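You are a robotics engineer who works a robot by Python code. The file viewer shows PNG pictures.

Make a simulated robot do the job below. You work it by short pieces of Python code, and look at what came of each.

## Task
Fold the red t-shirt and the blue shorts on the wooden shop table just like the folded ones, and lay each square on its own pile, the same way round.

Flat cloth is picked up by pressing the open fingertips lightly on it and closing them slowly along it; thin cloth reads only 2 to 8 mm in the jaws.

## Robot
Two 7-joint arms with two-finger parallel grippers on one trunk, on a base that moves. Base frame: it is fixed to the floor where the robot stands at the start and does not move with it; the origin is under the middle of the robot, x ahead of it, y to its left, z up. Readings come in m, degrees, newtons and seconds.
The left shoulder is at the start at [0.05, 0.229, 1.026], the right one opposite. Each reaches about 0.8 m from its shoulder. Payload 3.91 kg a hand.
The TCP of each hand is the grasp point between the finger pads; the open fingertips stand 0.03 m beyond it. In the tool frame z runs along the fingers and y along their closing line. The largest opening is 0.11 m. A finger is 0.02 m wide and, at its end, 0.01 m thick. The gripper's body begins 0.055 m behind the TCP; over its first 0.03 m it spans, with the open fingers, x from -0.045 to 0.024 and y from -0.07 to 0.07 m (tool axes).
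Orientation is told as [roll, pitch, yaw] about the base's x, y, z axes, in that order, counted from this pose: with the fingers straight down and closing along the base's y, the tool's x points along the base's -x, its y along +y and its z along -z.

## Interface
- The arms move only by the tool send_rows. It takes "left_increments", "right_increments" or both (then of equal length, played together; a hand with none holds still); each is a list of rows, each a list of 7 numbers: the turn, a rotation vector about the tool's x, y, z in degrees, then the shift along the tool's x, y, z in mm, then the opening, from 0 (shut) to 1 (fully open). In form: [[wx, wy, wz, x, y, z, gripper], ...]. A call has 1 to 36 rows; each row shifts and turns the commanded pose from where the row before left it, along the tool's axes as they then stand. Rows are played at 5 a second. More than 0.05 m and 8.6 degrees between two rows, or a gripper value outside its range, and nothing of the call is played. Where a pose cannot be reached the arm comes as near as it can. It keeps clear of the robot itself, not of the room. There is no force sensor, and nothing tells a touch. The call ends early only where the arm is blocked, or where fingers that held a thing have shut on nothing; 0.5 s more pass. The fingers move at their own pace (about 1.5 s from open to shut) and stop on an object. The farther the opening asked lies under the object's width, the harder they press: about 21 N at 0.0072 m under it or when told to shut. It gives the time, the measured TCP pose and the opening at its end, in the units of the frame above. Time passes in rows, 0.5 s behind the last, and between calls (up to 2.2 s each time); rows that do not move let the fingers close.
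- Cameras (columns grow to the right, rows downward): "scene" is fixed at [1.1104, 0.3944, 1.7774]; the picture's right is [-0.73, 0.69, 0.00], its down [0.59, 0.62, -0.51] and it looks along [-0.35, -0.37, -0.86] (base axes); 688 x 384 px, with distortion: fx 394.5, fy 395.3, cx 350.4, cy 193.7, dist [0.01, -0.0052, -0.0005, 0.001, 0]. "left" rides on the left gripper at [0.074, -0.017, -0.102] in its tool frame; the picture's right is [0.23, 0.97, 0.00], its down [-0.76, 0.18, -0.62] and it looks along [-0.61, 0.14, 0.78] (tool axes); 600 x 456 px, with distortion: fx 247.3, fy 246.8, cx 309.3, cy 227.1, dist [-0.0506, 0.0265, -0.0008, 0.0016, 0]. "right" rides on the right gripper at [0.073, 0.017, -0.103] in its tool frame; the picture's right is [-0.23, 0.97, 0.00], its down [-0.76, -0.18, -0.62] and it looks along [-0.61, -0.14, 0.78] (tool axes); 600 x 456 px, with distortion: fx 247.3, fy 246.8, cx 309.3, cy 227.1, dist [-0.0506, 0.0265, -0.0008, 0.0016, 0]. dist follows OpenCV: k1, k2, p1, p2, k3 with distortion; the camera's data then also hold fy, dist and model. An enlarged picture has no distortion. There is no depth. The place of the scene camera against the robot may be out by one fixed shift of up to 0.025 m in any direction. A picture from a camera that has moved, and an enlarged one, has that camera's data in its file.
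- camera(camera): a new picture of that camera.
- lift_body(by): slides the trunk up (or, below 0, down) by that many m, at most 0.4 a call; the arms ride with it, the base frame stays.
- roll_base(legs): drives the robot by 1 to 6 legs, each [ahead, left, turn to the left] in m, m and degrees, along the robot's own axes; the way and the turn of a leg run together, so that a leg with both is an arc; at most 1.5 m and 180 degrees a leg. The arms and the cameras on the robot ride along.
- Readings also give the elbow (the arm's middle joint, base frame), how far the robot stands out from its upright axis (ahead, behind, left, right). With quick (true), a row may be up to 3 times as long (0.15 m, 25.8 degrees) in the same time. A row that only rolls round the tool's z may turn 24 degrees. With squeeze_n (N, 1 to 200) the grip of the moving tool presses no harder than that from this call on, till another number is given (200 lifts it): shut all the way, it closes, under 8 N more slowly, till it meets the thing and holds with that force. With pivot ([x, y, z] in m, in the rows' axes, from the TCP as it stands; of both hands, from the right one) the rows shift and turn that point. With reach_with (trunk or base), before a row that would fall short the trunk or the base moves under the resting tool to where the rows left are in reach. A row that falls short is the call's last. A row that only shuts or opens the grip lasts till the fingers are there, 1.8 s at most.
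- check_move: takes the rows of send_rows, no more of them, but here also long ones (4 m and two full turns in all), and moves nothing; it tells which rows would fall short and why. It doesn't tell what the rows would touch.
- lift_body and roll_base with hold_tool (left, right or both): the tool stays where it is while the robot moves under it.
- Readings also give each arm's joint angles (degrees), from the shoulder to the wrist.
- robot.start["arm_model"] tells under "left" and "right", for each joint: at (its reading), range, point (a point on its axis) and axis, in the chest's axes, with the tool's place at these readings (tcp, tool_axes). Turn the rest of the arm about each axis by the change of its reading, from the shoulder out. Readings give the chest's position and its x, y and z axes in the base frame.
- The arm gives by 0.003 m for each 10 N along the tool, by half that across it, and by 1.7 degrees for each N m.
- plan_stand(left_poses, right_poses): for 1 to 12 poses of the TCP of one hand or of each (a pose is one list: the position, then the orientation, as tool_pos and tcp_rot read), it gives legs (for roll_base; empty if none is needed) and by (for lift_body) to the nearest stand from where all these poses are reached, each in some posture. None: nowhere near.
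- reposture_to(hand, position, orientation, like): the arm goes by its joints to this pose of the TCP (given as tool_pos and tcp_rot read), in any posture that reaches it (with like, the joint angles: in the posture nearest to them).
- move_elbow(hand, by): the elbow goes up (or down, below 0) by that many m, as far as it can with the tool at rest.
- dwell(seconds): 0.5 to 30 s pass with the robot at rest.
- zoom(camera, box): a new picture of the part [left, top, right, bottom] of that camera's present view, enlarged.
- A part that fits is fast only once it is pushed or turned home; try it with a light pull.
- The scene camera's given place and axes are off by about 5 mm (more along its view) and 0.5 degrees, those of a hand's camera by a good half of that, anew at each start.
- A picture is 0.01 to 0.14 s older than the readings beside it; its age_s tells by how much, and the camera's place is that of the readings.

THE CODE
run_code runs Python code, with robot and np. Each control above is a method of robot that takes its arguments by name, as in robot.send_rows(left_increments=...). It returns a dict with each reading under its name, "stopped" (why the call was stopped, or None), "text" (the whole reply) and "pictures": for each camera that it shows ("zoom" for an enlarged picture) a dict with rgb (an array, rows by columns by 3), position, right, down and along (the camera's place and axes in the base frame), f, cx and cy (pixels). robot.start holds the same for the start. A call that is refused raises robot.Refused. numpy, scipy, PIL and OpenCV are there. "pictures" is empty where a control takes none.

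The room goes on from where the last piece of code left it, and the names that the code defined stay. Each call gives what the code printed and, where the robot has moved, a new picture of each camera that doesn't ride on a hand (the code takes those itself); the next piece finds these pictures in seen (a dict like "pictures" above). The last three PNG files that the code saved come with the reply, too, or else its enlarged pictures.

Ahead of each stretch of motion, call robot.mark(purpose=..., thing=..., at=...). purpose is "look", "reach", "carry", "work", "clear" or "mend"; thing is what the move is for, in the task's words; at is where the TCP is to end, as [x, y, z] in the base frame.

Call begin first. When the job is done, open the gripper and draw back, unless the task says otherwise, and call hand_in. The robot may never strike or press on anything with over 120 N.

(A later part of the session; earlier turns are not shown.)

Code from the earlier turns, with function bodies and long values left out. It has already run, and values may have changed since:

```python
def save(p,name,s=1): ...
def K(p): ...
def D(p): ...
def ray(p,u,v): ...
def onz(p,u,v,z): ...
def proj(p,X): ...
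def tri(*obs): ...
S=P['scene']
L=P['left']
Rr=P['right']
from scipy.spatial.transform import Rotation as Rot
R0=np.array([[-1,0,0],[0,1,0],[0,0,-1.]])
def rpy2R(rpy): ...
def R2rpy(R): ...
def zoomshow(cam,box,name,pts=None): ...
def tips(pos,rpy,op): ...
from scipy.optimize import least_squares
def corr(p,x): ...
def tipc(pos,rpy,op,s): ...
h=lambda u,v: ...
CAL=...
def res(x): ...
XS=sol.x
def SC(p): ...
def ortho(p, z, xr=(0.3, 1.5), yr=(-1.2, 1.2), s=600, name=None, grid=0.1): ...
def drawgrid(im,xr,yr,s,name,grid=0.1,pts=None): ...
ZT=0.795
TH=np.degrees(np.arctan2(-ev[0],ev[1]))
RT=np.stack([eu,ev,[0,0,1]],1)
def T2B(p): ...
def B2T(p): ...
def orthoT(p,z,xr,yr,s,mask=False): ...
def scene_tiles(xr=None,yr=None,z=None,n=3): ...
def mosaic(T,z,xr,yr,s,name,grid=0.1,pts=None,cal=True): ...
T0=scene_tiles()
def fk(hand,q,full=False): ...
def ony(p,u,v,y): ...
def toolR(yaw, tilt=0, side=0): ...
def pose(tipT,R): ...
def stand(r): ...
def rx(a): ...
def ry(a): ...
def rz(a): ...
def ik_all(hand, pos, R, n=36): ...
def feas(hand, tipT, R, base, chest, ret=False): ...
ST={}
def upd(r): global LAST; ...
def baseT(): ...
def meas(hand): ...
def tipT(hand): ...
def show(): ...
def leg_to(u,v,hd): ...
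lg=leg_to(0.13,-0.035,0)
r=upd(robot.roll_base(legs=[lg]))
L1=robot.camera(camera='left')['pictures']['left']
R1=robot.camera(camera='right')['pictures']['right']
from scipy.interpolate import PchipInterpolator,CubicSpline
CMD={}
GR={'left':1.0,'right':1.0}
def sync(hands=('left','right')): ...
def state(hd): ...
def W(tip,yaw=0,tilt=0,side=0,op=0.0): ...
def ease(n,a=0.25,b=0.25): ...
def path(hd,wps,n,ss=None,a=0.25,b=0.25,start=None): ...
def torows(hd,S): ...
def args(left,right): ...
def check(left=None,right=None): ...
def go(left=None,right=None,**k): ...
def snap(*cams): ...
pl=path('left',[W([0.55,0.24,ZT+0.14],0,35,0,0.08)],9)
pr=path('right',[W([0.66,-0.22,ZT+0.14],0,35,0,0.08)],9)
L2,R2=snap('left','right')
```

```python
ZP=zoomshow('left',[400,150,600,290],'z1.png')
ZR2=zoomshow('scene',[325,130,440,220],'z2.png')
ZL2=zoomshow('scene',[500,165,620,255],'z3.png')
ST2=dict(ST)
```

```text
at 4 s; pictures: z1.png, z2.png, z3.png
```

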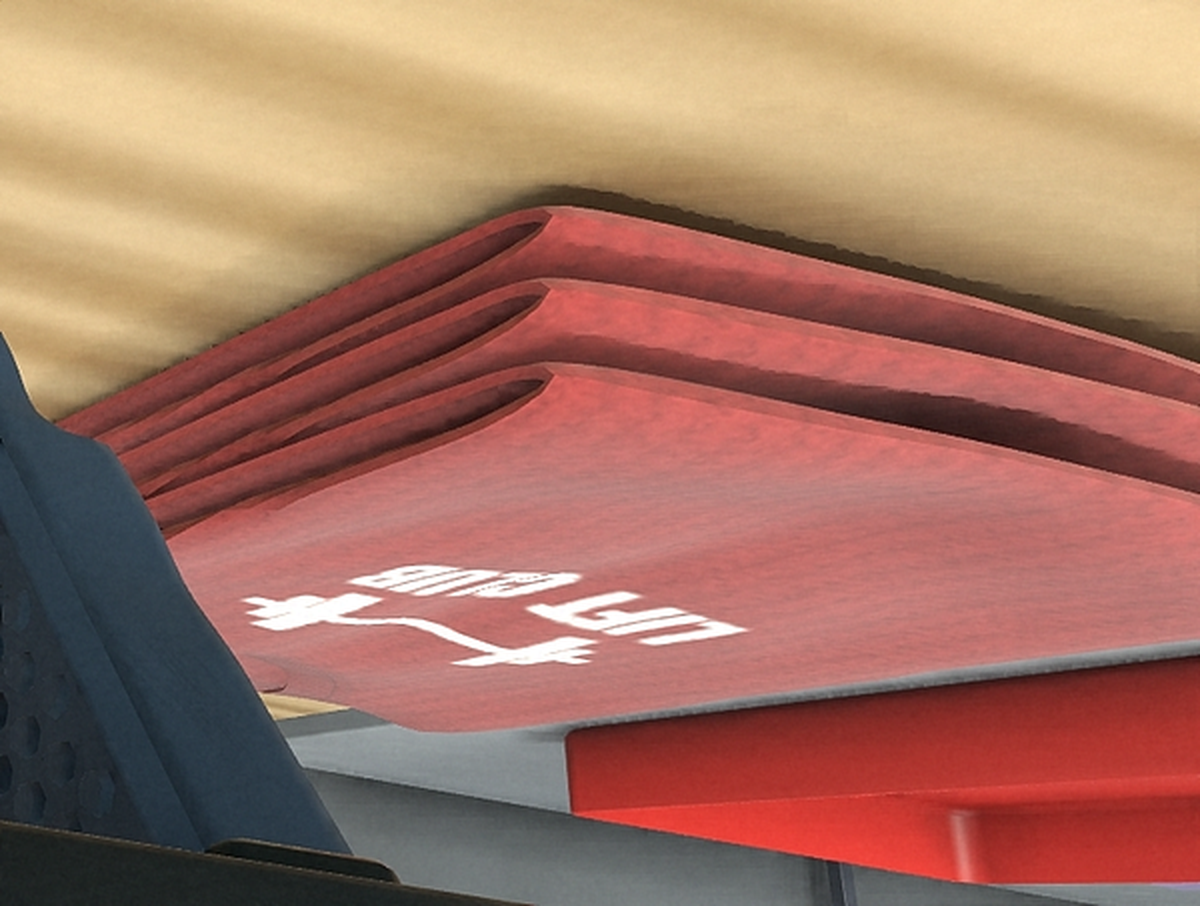

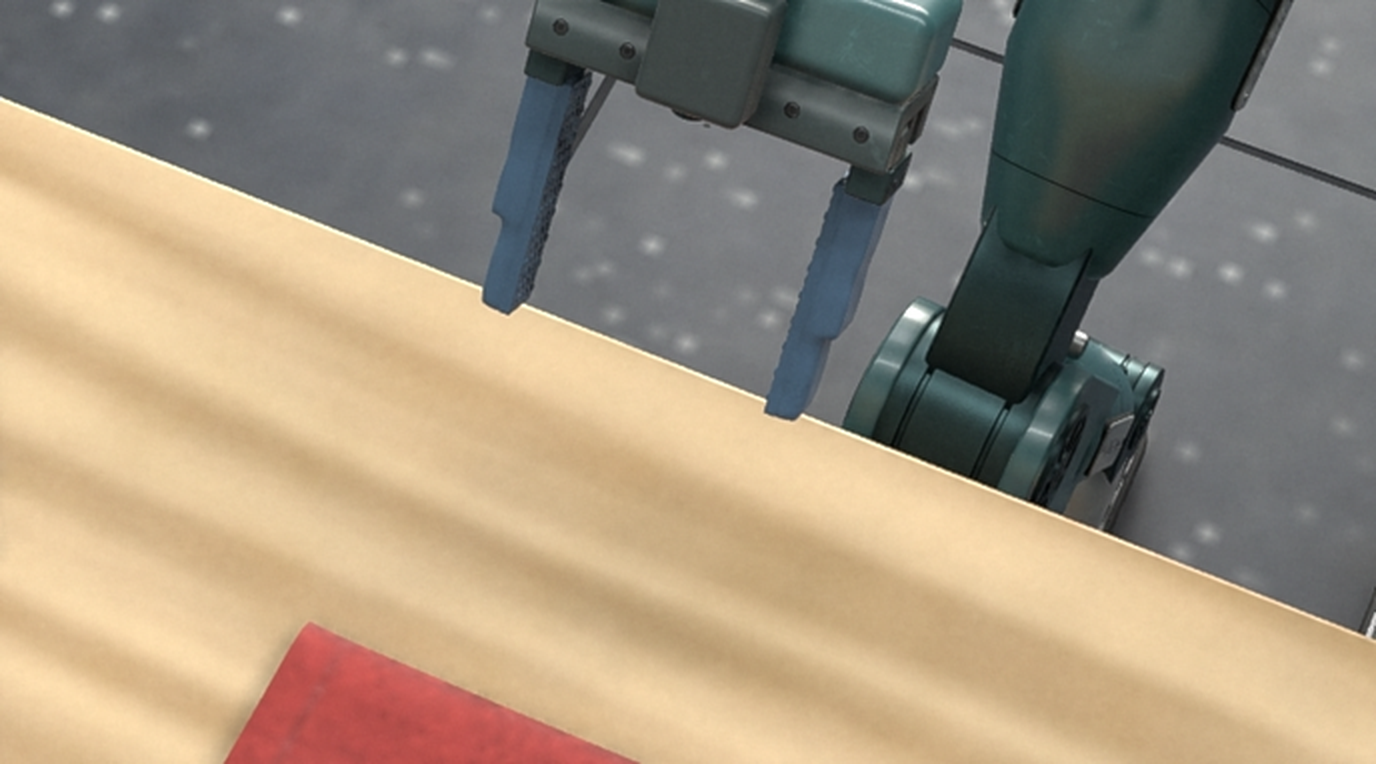

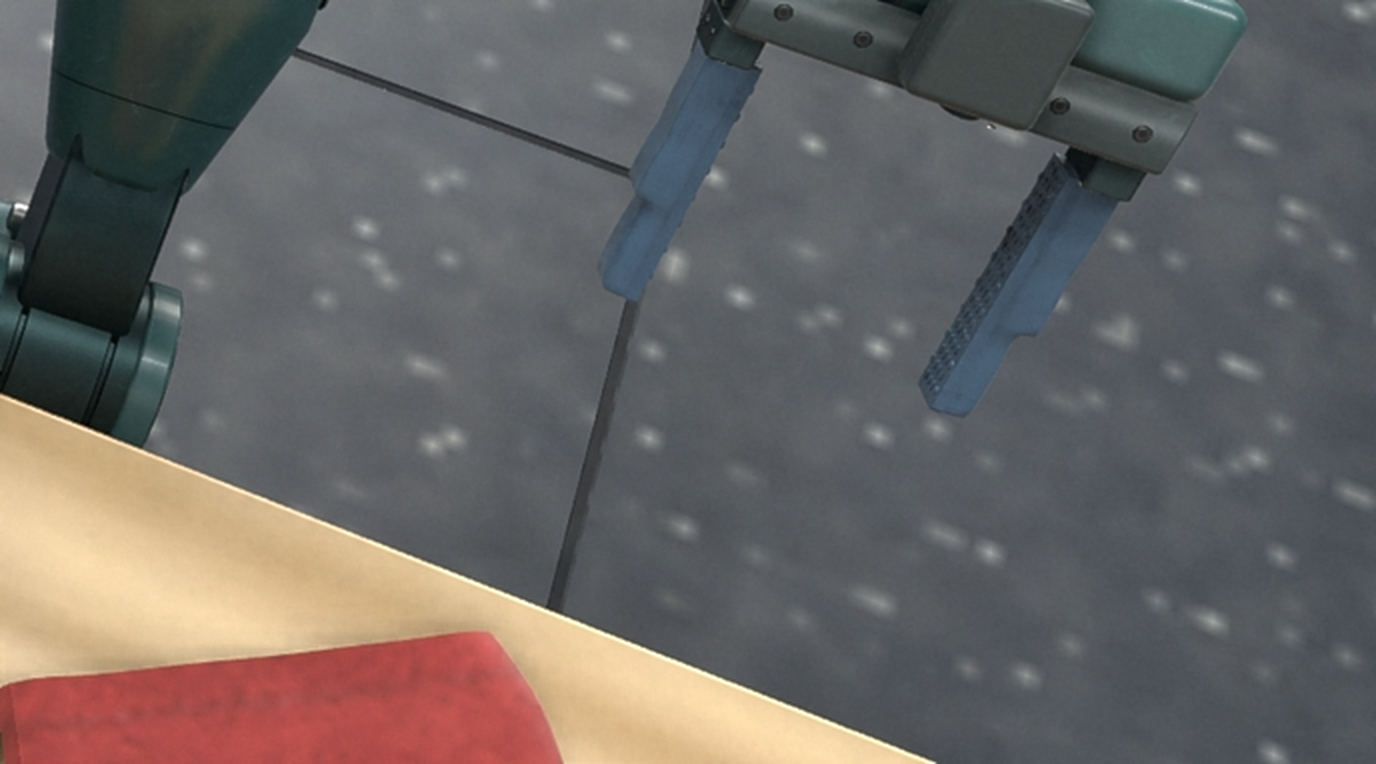

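```python
def hcorr(p,x):
    q=dict(p);M=np.stack([p['right'],p['down'],p['along']],1);M2=M@Rot.from_rotvec(x[3:6]).as_matrix()
    q['position']=np.array(p['position'])+M@x[:3];q['right'],q['down'],q['along']=M2.T;return q
def tp(s,hd,sg,sx=-1): return np.array(s[hd+'_tool_pos'])+rpy2R(s[hd+'_tcp_rot'])@np.array([sx*0.01,sg*s[hd+'_opening']/2,0.03])
KN=[('s',p,uv,X,s) for p,uv,X,s in CAL[:4]]+[('s',ZR2,h(508,315),tp(ST2,'right',-1),.003),('s',ZR2,h(765,412),tp(ST2,'right',1),.003),('s',ZL2,h(638,301),tp(ST2,'left',-1),.003),('s',ZL2,h(930,408),tp(ST2,'left',1),.003)]
KN+=[('l',L2,h(735,421),tp(ST2,'left',1),.001),('l',L2,h(479,310),tp(ST2,'left',-1,1),.001),('l',L2,h(759,371),tp(ST2,'left',1,1),.001),('r',R2,h(506,425),tp(ST2,'right',-1),.001),('r',R2,h(485,380),tp(ST2,'right',-1,1),.001),('r',R2,h(756,321),tp(ST2,'right',1,1),.001)]
OB={'A':[('s',ZL2,490,633),('l',L,631,410),('r',Rr,1192,225),('l',L1,434,353),('r',R1,983,253),('l',L2,604,129)],
'B':[('s',S,958,492),('l',L,498,498),('r',Rr,1017,384),('l',L2,348,199)],
'H':[('s',ZR2,309,622),('r',R1,458,478),('r',R2,446,231)],
'HF':[('s',S,478,754),('r',R2,614,463)],
'SH':[('s',S,1137,634),('r',R1,1064,396),('l',L2,703,353)],
'WN':[('s',S,590,377),('r',R2,261,314)],
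'PNR':[('s',S,1330,626),('l',L,993,489),('l',L1,760,535),('l',ZP,552,374)],
'PT':[('l',L,1171,569),('l',ZP,748,631)],
'PFL':[('l',L,1140,668),('l',ZP,440,731)],
'TC':[('s',S,143,99)]}
del OB['TC']
names=list(OB)
def cam(c,p,x): return corr(p,x[:6]) if c=='s' else hcorr(p,x[6:12] if c=='l' else x[12:18])
def res(x):
    r=[]
    for c,p,uv,X,s in KN:
        o,d=ray(cam(c,p,x),*uv);r+=list(((X-o)-d*((X-o)@d))/s)
    for i,n in enumerate(names):
        X=x[18+3*i:21+3*i]
        for c,p,u,v in OB[n]:
            o,d=ray(cam(c,p,x),*h(u,v));t=(X-o)@d;r+=list(((X-o)-d*t)/np.hypot(0.002,t*0.002))
    zs=np.array([x[20+3*i] for i in range(5)])
    return np.r_[r,(zs-zs.mean())/0.003,x[:3]/0.02,x[3:6]/np.radians(0.4),x[6:9]/.002,x[9:12]/np.radians(.3),x[12:15]/.002,x[15:18]/np.radians(.3)]
x0=np.r_[XS,np.zeros(12),np.concatenate([tri(*[(cam(c,p,np.r_[XS,np.zeros(12)]),*h(u,v)) for c,p,u,v in OB[n]])[0] for n in names])]
sol=least_squares(res,x0,loss='soft_l1');x=sol.x
print(np.round(x[:3],4),np.round(np.degrees(x[3:6]),2),np.round(x[6:9],4),np.round(np.degrees(x[9:12]),2),np.round(x[12:15],4),np.round(np.degrees(x[15:18]),2),np.abs(res(x)).max(),np.sqrt((res(x)**2).mean()))
for i,n in enumerate(names): print(n,np.round(B2T(x[18+3*i:21+3*i]),4))
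XS=x[:6];XL=x[6:12];XR=x[12:18]
LC=lambda p:hcorr(p,XL);RC=lambda p:hcorr(p,XR)
zp=x[18+3*names.index('PNR')+2]
mosaic([LC(L)],zp,(0.55,1.15),(0.4,1.0),1300,'o1.png',0.05,cal=False)
mosaic([LC(L1)],zp,(0.55,1.15),(0.4,1.0),1300,'o2.png',0.05,cal=False)
mosaic([LC(L2),LC(ZP)],zp,(0.55,1.15),(0.4,1.0),1300,'o3.png',0.05,cal=False);
```

```text
[ 0.0266 -0.0139 -0.0059] [-0.26 -0.19 -0.74] [0.0003 0.0006 0.0066] [-0.26  0.18  0.27] [-0.0001  0.0001  0.0004] [ 0.07  0.16 -0.11] 3.3163836414513823 0.5014372657047153
A [0.592  0.221  0.7966]
B [0.6746 0.0857 0.7982]
H [ 0.7212 -0.309   0.7983]
HF [ 1.2162 -0.3135  0.7956]
SH [0.7619 0.3314 0.7972]
WN [ 0.7347 -0.4387  0.8076]
PNR [0.6805 0.5094 0.845 ]
PT [0.8026 0.7055 0.8505]
PFL [1.0034 0.7796 0.8489]
at 4 s; pictures: o1.png, o2.png, o3.png
```

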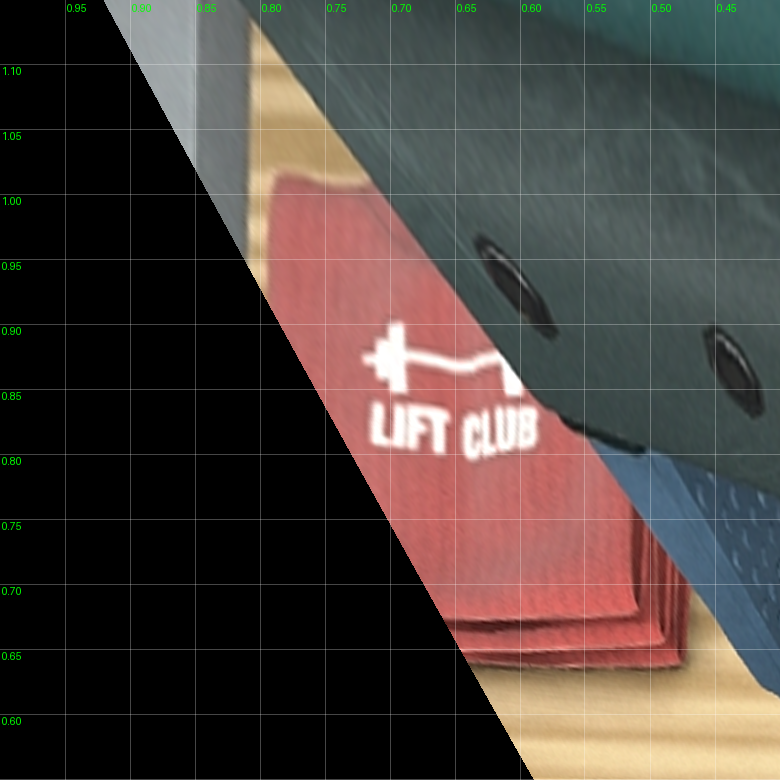

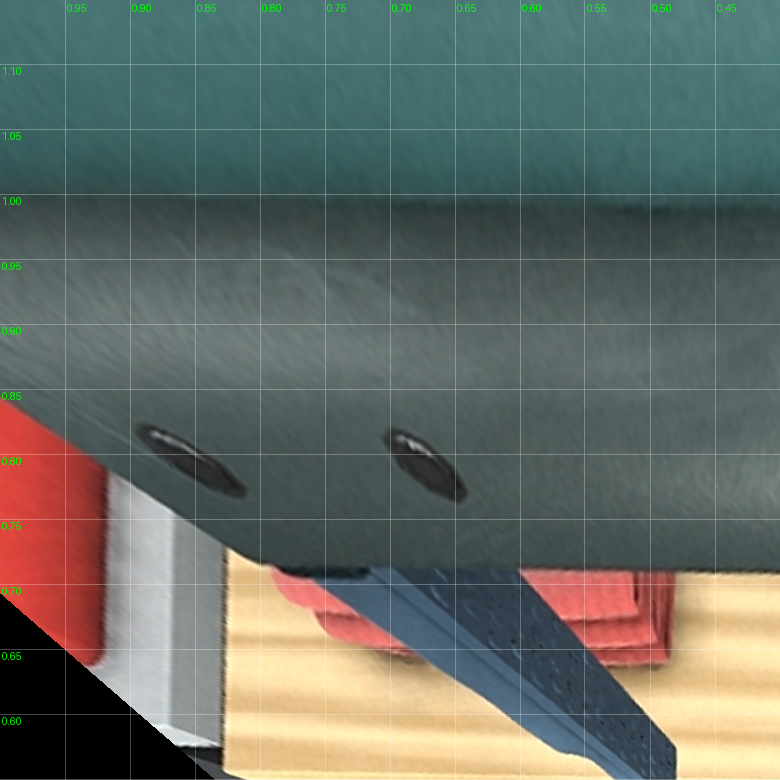

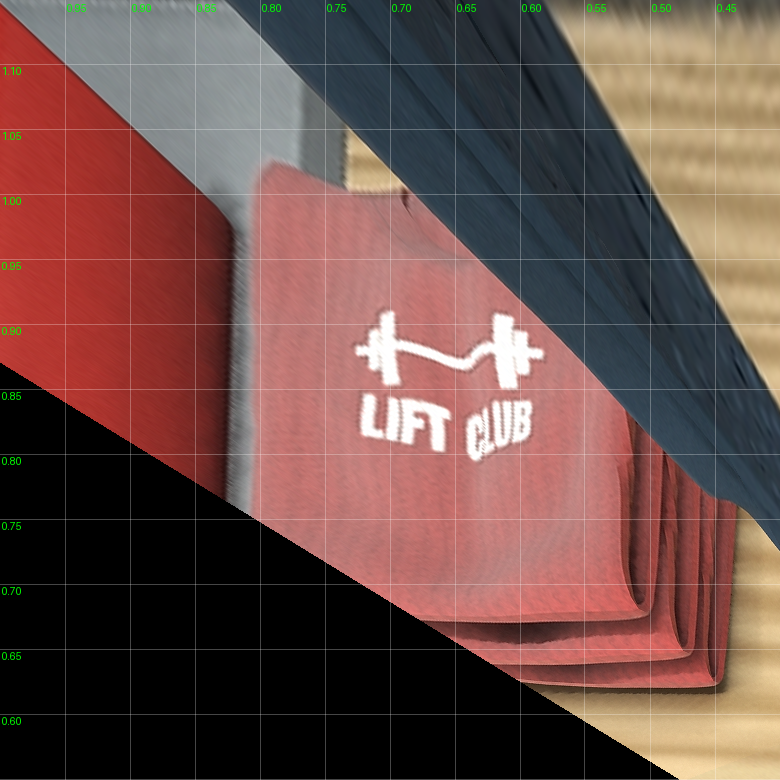

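```python
def C(u,v,z,yaw=0,tilt=0,side=0,op=0.0):
    # waypoint by the lowest edge of the fingertips
    R=RT.T@toolR(yaw,tilt,side);k=np.clip(tilt/8.,-1,1)
    return W(np.array([u,v,z])-0.01*k*R[:,0],yaw,tilt,side,op)
def low(hd):
    p,R=meas(hd);q=[B2T(p+R@np.array([s*0.01,0,0.03])) for s in(-1,1)];return min(q,key=lambda a:a[2])
pl=path('left',[C(0.612,0.211,0.84,0,38,0,0.058),C(0.625,0.2075,0.803,0,38,0,0.055)],8,ss=[0.65,1],b=0.5)
pr=path('right',[C(0.726,-0.264,0.84,0,38,0,0.058),C(0.738,-0.27,0.803,0,38,0,0.055)],8,ss=[0.65,1],b=0.5)
c=check(pl,pr)
if 'every row' in c['text']:
    go(pl,pr);print(low('left'),low('right'))
    L3,R3=snap('left','right')
```

```text
left_increments 8 max deg 1.0 mm 32.3
right_increments 8 max deg 1.0 mm 34.9
every row is in reach
t 6.2 stopped None base [ 0.128 -0.033 -0.159] chest [0.1334, 0.0132, 1.0262] out [0.63, 0.3, 0.51, 0.5]
  left tip [0.6332 0.2073 0.8099] yaw/tilt/side [ 0.1 38.1 -0.1] open 0.0554 q [-48.4, 135.4, 29.6, 124.3, 50.2, -43.6, 96.1] el [0.36 0.41 1.16]
  right tip [ 0.7462 -0.2697  0.8085] yaw/tilt/side [ 0.1 37.9 -0. ] open 0.0559 q [109.1, 42.9, -124.9, 97.0, -116.2, 46.5, -110.9] el [ 0.41 -0.46  1.09]
   left meas-cmd mm [ 0.3 -0.2  0.7]
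   right meas-cmd mm [ 0.3  0.3 -0.6]
[0.62532508 0.20723398 0.80372163] [ 0.73826636 -0.26969235  0.80238463]
at 6 s; pictures: scene, l.png, r.png
```

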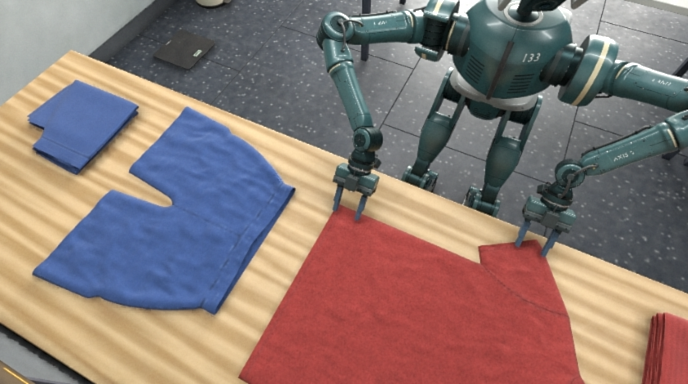

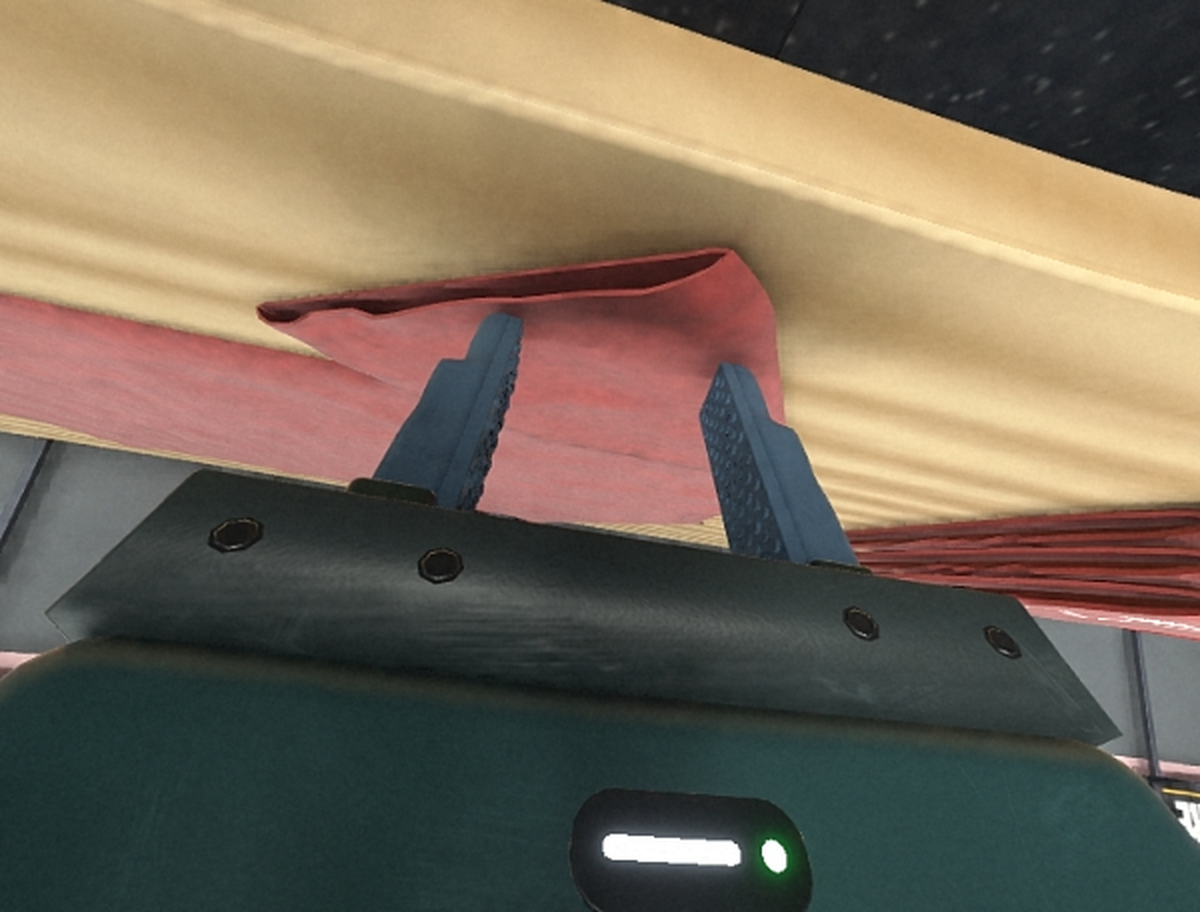

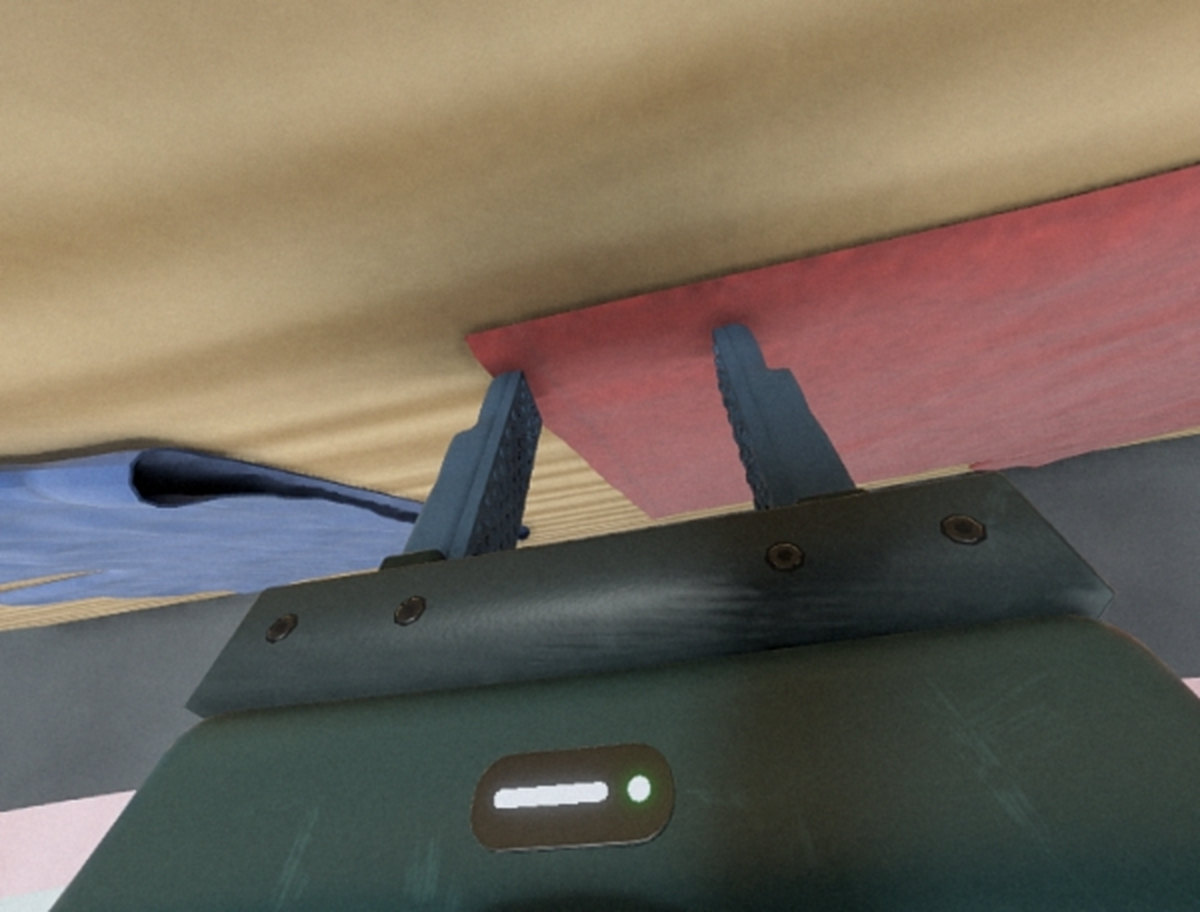

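```python
print(B2T(tri((RC(R3),*h(466,335)),(RC(R2),*h(446,231)),(RC(R1),*h(458,478)))[0]))
print(B2T(tri((LC(L3),*h(732,249)),(LC(L2),*h(604,129)),(LC(L1),*h(434,353)))[0]))
pl=path('left',[C(0.625,0.2085,0.792,0,38,0,0.055)],3)
pr=path('right',[C(0.738,-0.268,0.792,0,38,0,0.055)],3)
go(pl,pr);print(low('left'),low('right'))
L4,R4=snap('left','right')
```

```text
[ 0.72416606 -0.3101057   0.79536737]
[0.59074975 0.22168991 0.79587287]
t 7.2 stopped None base [ 0.128 -0.033 -0.159] chest [0.1321, 0.0127, 1.0262] out [0.63, 0.3, 0.51, 0.5]
  left tip [0.6329 0.2076 0.8031] yaw/tilt/side [ 0.2 38.6 -0.3] open 0.0554 q [-50.3, 135.0, 29.9, 124.1, 47.5, -43.8, 97.6] el [0.37 0.41 1.16]
  right tip [ 0.7466 -0.2683  0.8051] yaw/tilt/side [ 0.4 38.8 -0.5] open 0.0541 q [108.3, 42.5, -124.9, 97.2, -118.7, 46.5, -109.0] el [ 0.41 -0.46  1.09]
   left meas-cmd mm [-0.2 -0.8  4.7]
   right meas-cmd mm [ 0.4 -0.1  6.7]
[0.62509046 0.20754345 0.79681591] [ 0.73878195 -0.26831495  0.79885471]
at 8 s; pictures: scene, l.png, r.png
```

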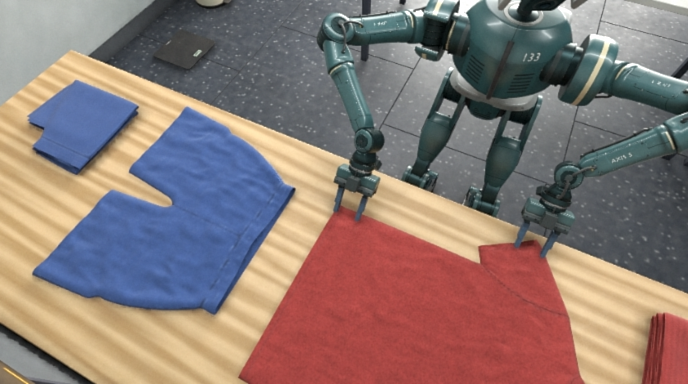

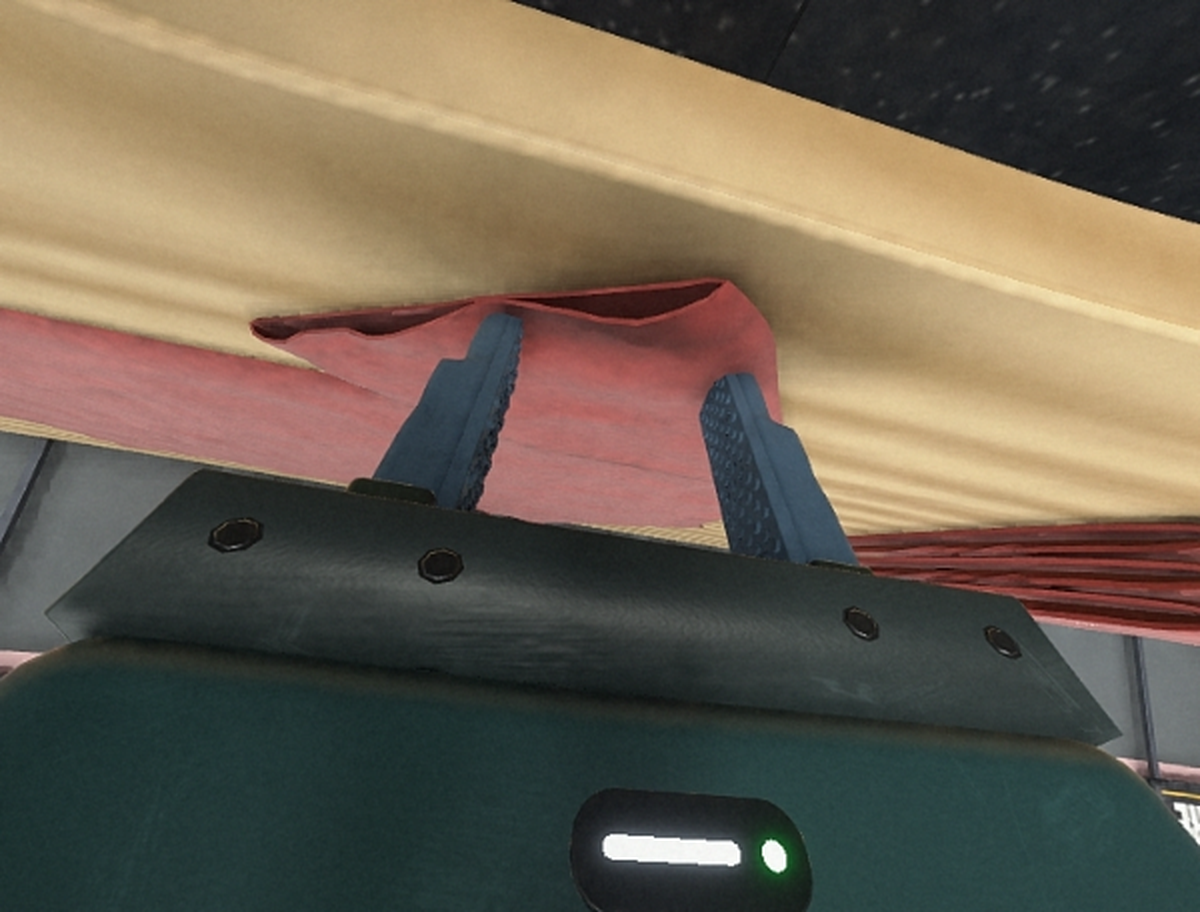

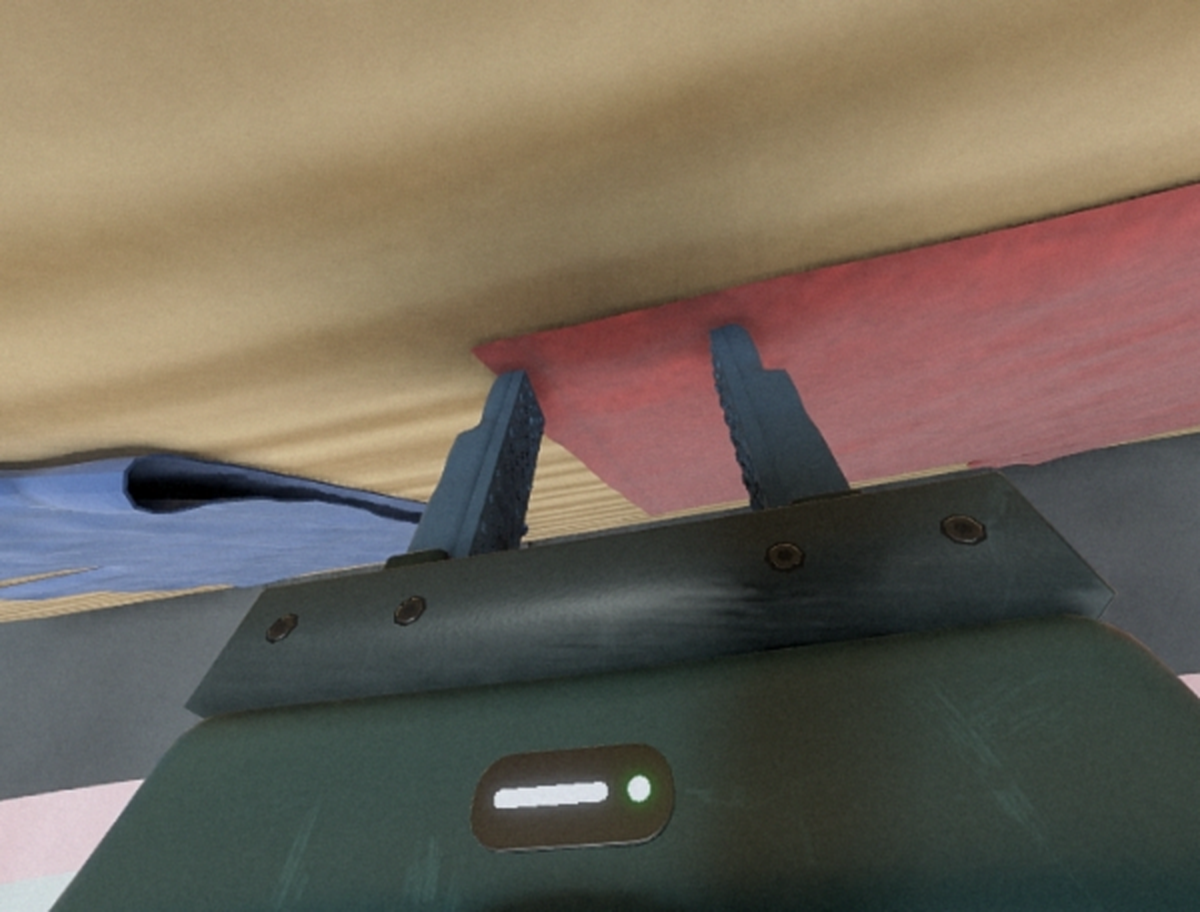

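```python
robot.mark(purpose='work',thing='red t-shirt',at=list(map(float,CMD['left'][0])))
pl=path('left',[C(0.625,0.2085,0.7935,0,38,0,0.047)],2,a=0,b=0)
pr=path('right',[C(0.738,-0.268,0.7955,0,38,0,0.047)],2,a=0,b=0)
go(pl,pr);print(low('left'),low('right'))
if low('left')[2]<0.7985 and low('right')[2]<0.8005:
    pl=path('left',[C(0.625,0.2085,0.7935,0,38,0,0.0)],10,a=0,b=0);pl=np.r_[pl,pl[-1:],pl[-1:]]
    pr=path('right',[C(0.738,-0.268,0.7955,0,38,0,0.0)],10,a=0,b=0);pr=np.r_[pr,pr[-1:],pr[-1:]]
    go(pl,pr);print(low('left'),low('right'))
L4,R4=snap('left','right')
```

```text
t 8.7 stopped None base [ 0.128 -0.033 -0.159] chest [0.1326, 0.013, 1.0259] out [0.63, 0.3, 0.51, 0.5]
  left tip [0.6336 0.2078 0.803 ] yaw/tilt/side [ 0.  38.2 -0.2] open 0.0447 q [-50.0, 135.2, 29.8, 123.9, 48.3, -43.5, 96.9] el [0.37 0.41 1.16]
  right tip [ 0.7466 -0.2677  0.8053] yaw/tilt/side [ 0.2 38.5 -0.2] open 0.0445 q [108.4, 42.6, -124.8, 97.1, -118.0, 46.4, -109.5] el [ 0.41 -0.46  1.09]
   left meas-cmd mm [ 0.6 -0.6  3.3]
   right meas-cmd mm [0.5 0.3 3.5]
[0.62571204 0.20778574 0.79684035] [ 0.73879815 -0.26772757  0.79909675]
t 17.9 stopped None base [ 0.128 -0.033 -0.159] chest [0.1326, 0.0129, 1.026] out [0.63, 0.3, 0.51, 0.5]
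  left tip [0.6333 0.2076 0.8032] yaw/tilt/side [-0.3 38.6 -0.1] open 0.0044 q [-50.2, 135.0, 29.9, 124.2, 47.3, -43.8, 97.4] el [0.36 0.41 1.16]
  right tip [ 0.7466 -0.2672  0.8054] yaw/tilt/side [ 0.  38.5 -0. ] open 0.0052 q [108.3, 42.6, -124.6, 97.2, -118.0, 46.4, -109.4] el [ 0.41 -0.46  1.09]
   left meas-cmd mm [ 0.2 -0.8  3.3]
   right meas-cmd mm [0.5 0.8 3.6]
[0.6255342  0.20760294 0.79691563] [ 0.73874802 -0.2672163   0.79919661]
at 18 s; pictures: scene, l.png, r.png
```

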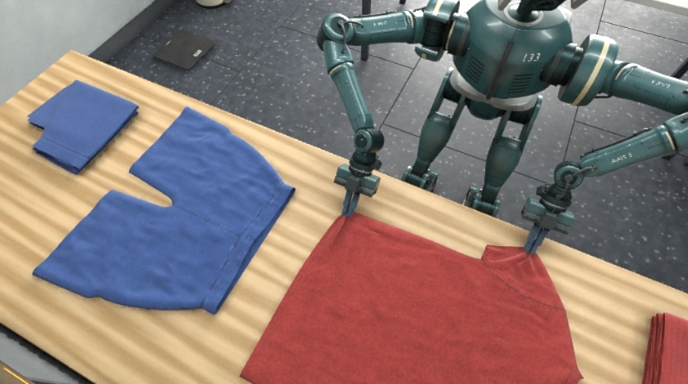

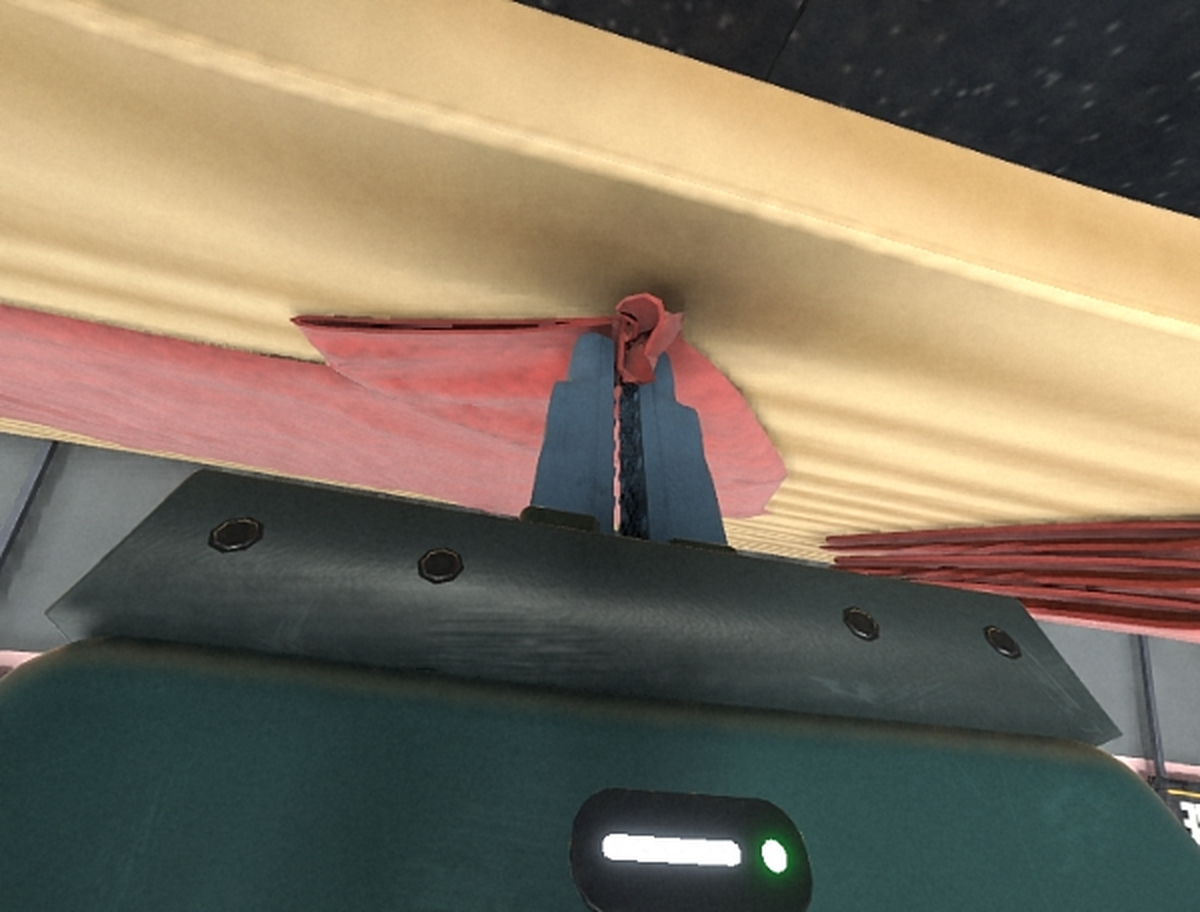

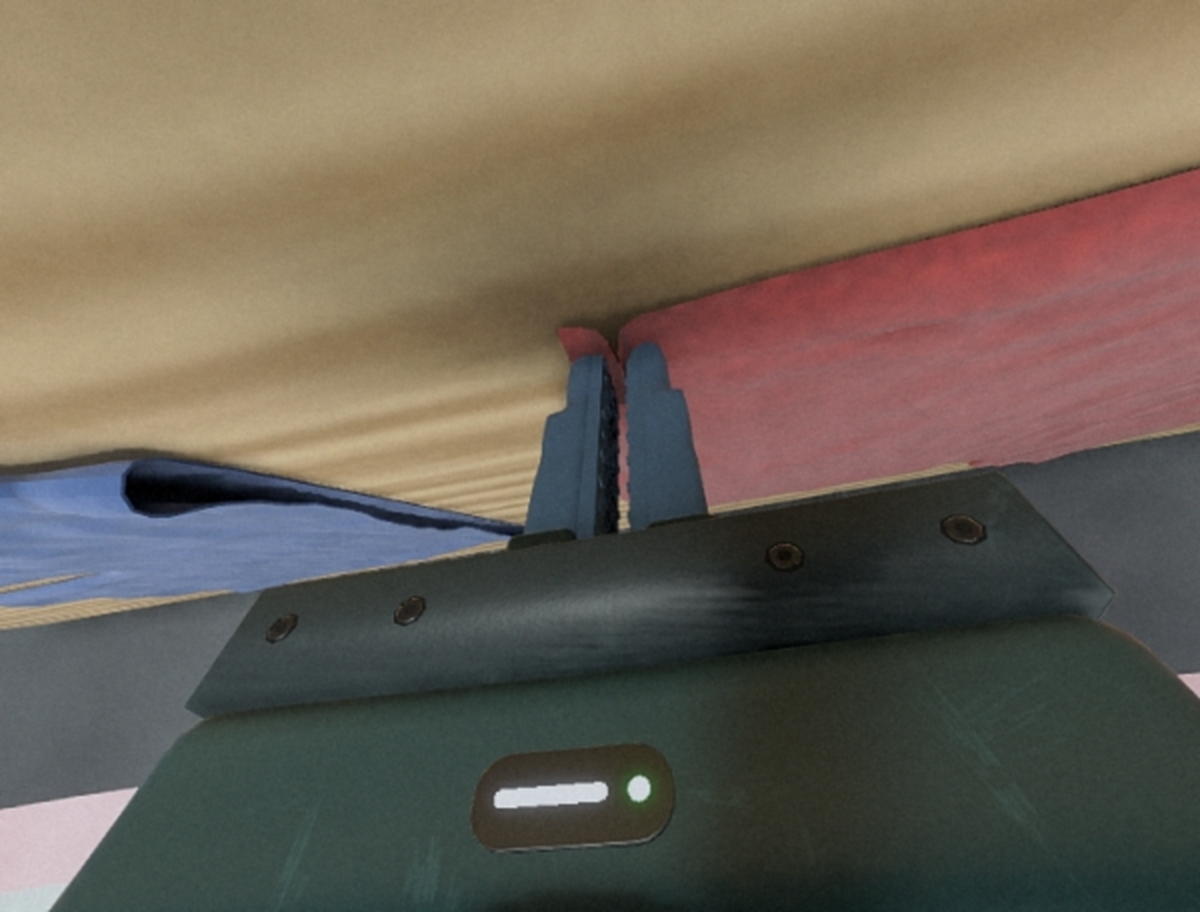

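```python
ZT=0.796
T1=scene_tiles()
mosaic(T1,0.799,(0.5,1.3),(-0.45,0.65),1200,'o2.png',0.05);
mosaic(T0,0.799,(0.5,1.3),(-0.45,0.65),1200,'o1.png',0.05);
```

```text
at 18 s; pictures: o2.png, o1.png
```

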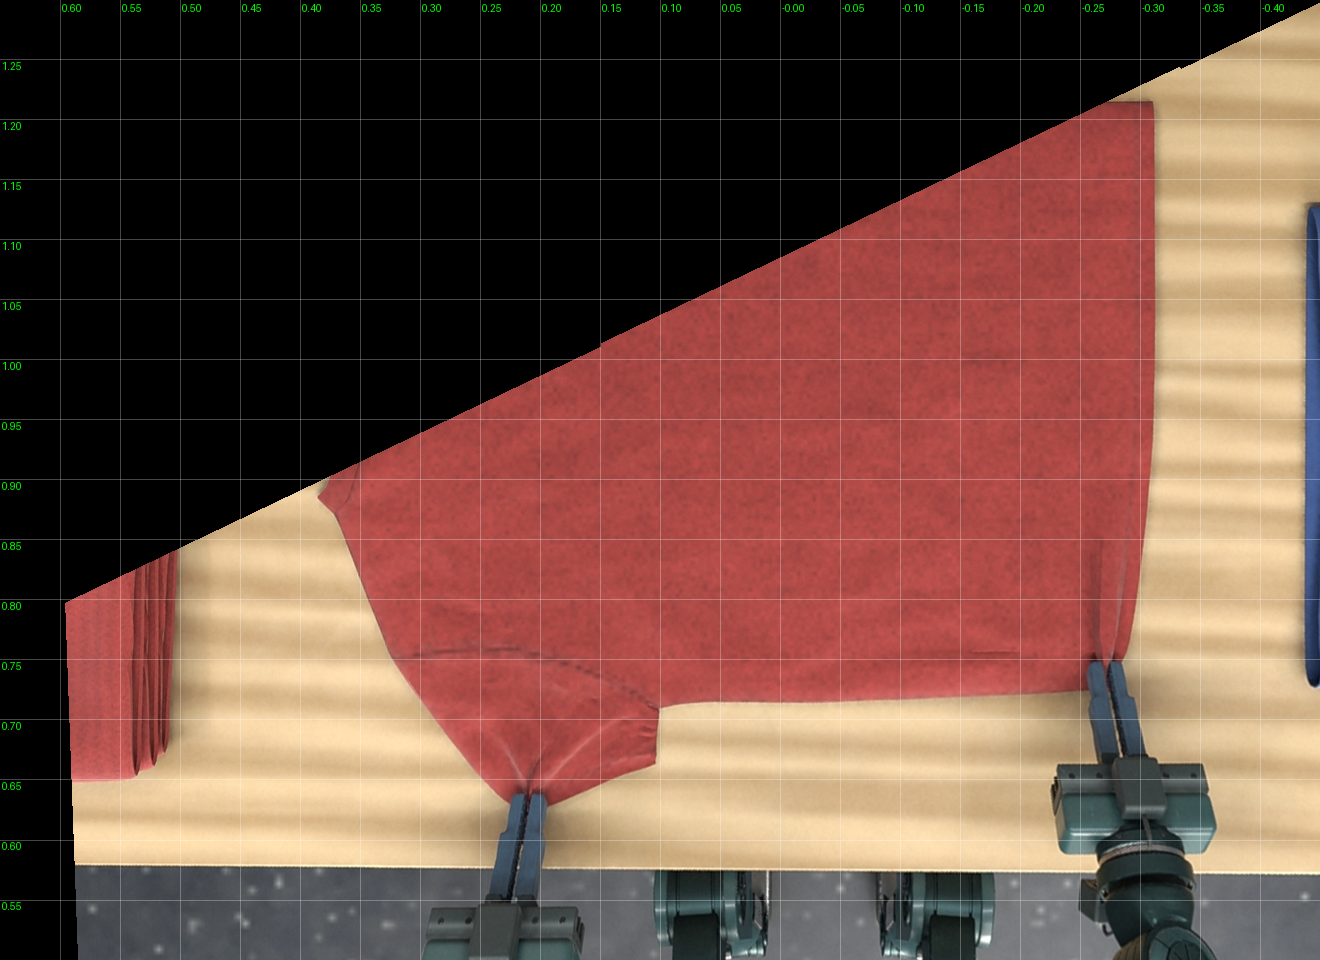

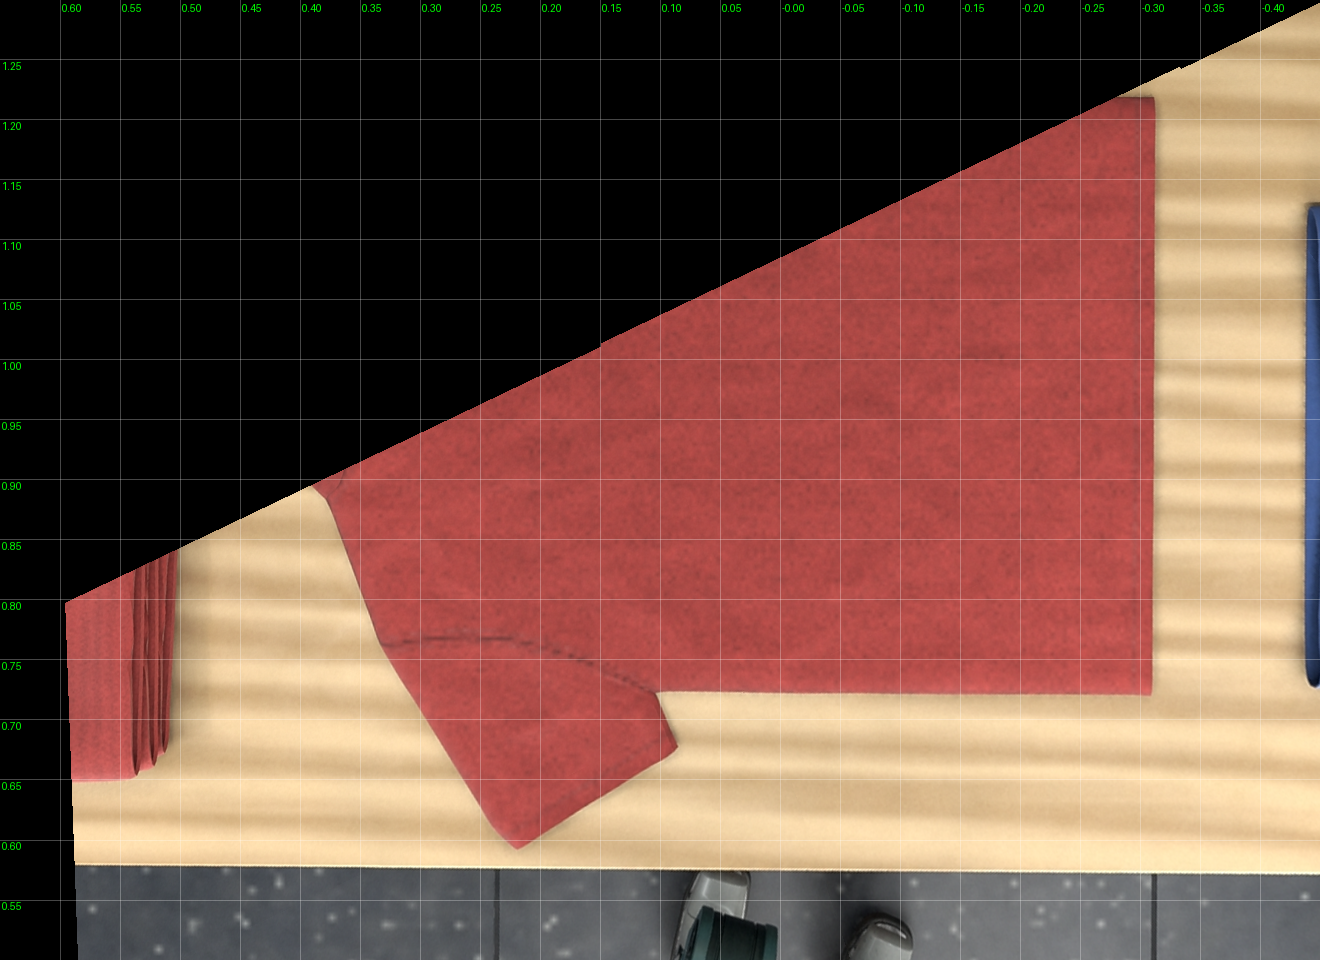

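```python
Lw=[C(0.60,0.199,ZT+0.03,0,33),C(0.52,0.196,ZT+0.085,0,20),C(0.455,0.196,ZT+0.125,0,8)]
Rw=[C(0.712,-0.259,ZT+0.018,0,35),C(0.615,-0.256,ZT+0.042,0,27),C(0.533,-0.256,ZT+0.06,0,20)]
pl=path('left',Lw,16,ss=[0.18,0.62,1]);pr=path('right',Rw,16,ss=[0.18,0.62,1])
pl2=path('left',[W([0.55,0.196,ZT+0.20],0,0),W([0.67,0.196,ZT+0.19],0,-12)],10,start=pl[-1]);pr2=path('right',[W([0.59,-0.256,ZT+0.095],0,0),W([0.65,-0.256,ZT+0.085],0,-22)],10,start=pr[-1])
c=check(np.r_[pl,pl2],np.r_[pr,pr2])
```

```text
left_increments 26 max deg 3.0 mm 32.0
right_increments 26 max deg 5.4 mm 18.0
left hand would fall short: row 25, 26 (row 25: joint 1, 2 at its end (1 is at the shoulder); short by 0.019 m and 2.0 degrees; another posture of the arm reaches the last pose; with reach_with the robot looks for a place from which the rows are in reach)
at 18 s; pictures: scene
```

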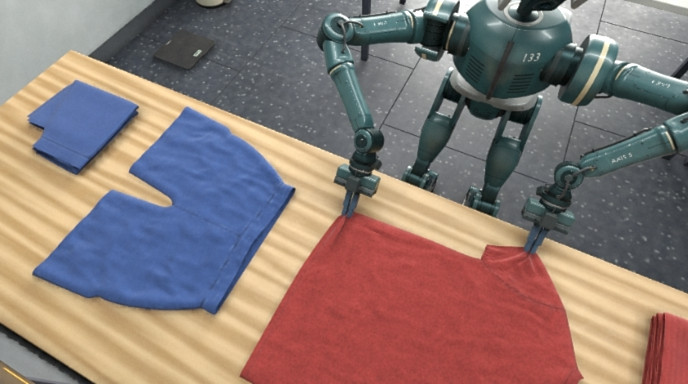

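```python
robot.mark(purpose='work',thing='red t-shirt',at=list(map(float,T2B([0.459,0.196,ZT+0.155]))))
go(pl,pr)
T1=scene_tiles()
mosaic(T1,0.799,(0.35,1.2),(-0.45,0.65),1200,'o2.png',0.05);
L4,R4=snap('left','right')
```

```text
t 21.6 stopped None base [ 0.128 -0.033 -0.159] chest [0.1332, 0.0134, 1.0269] out [0.42, 0.3, 0.54, 0.55]
  left tip [0.4646 0.1961 0.9232] yaw/tilt/side [ 0.2  8.1 -0.2] open 0.0044 q [-20.2, 127.1, 37.9, 133.4, 116.8, -71.1, 60.0] el [0.26 0.43 1.21]
  right tip [ 0.5428 -0.2563  0.8588] yaw/tilt/side [ 0.1 20.2 -0.1] open 0.0047 q [127.4, 57.8, -123.6, 130.9, -95.5, 69.8, -108.8] el [ 0.33 -0.52  1.13]
   left meas-cmd mm [-0.3  0.1  0.8]
   right meas-cmd mm [ 0.4 -0.3 -0.6]
at 22 s; pictures: scene, o2.png, l.png, r.png
```

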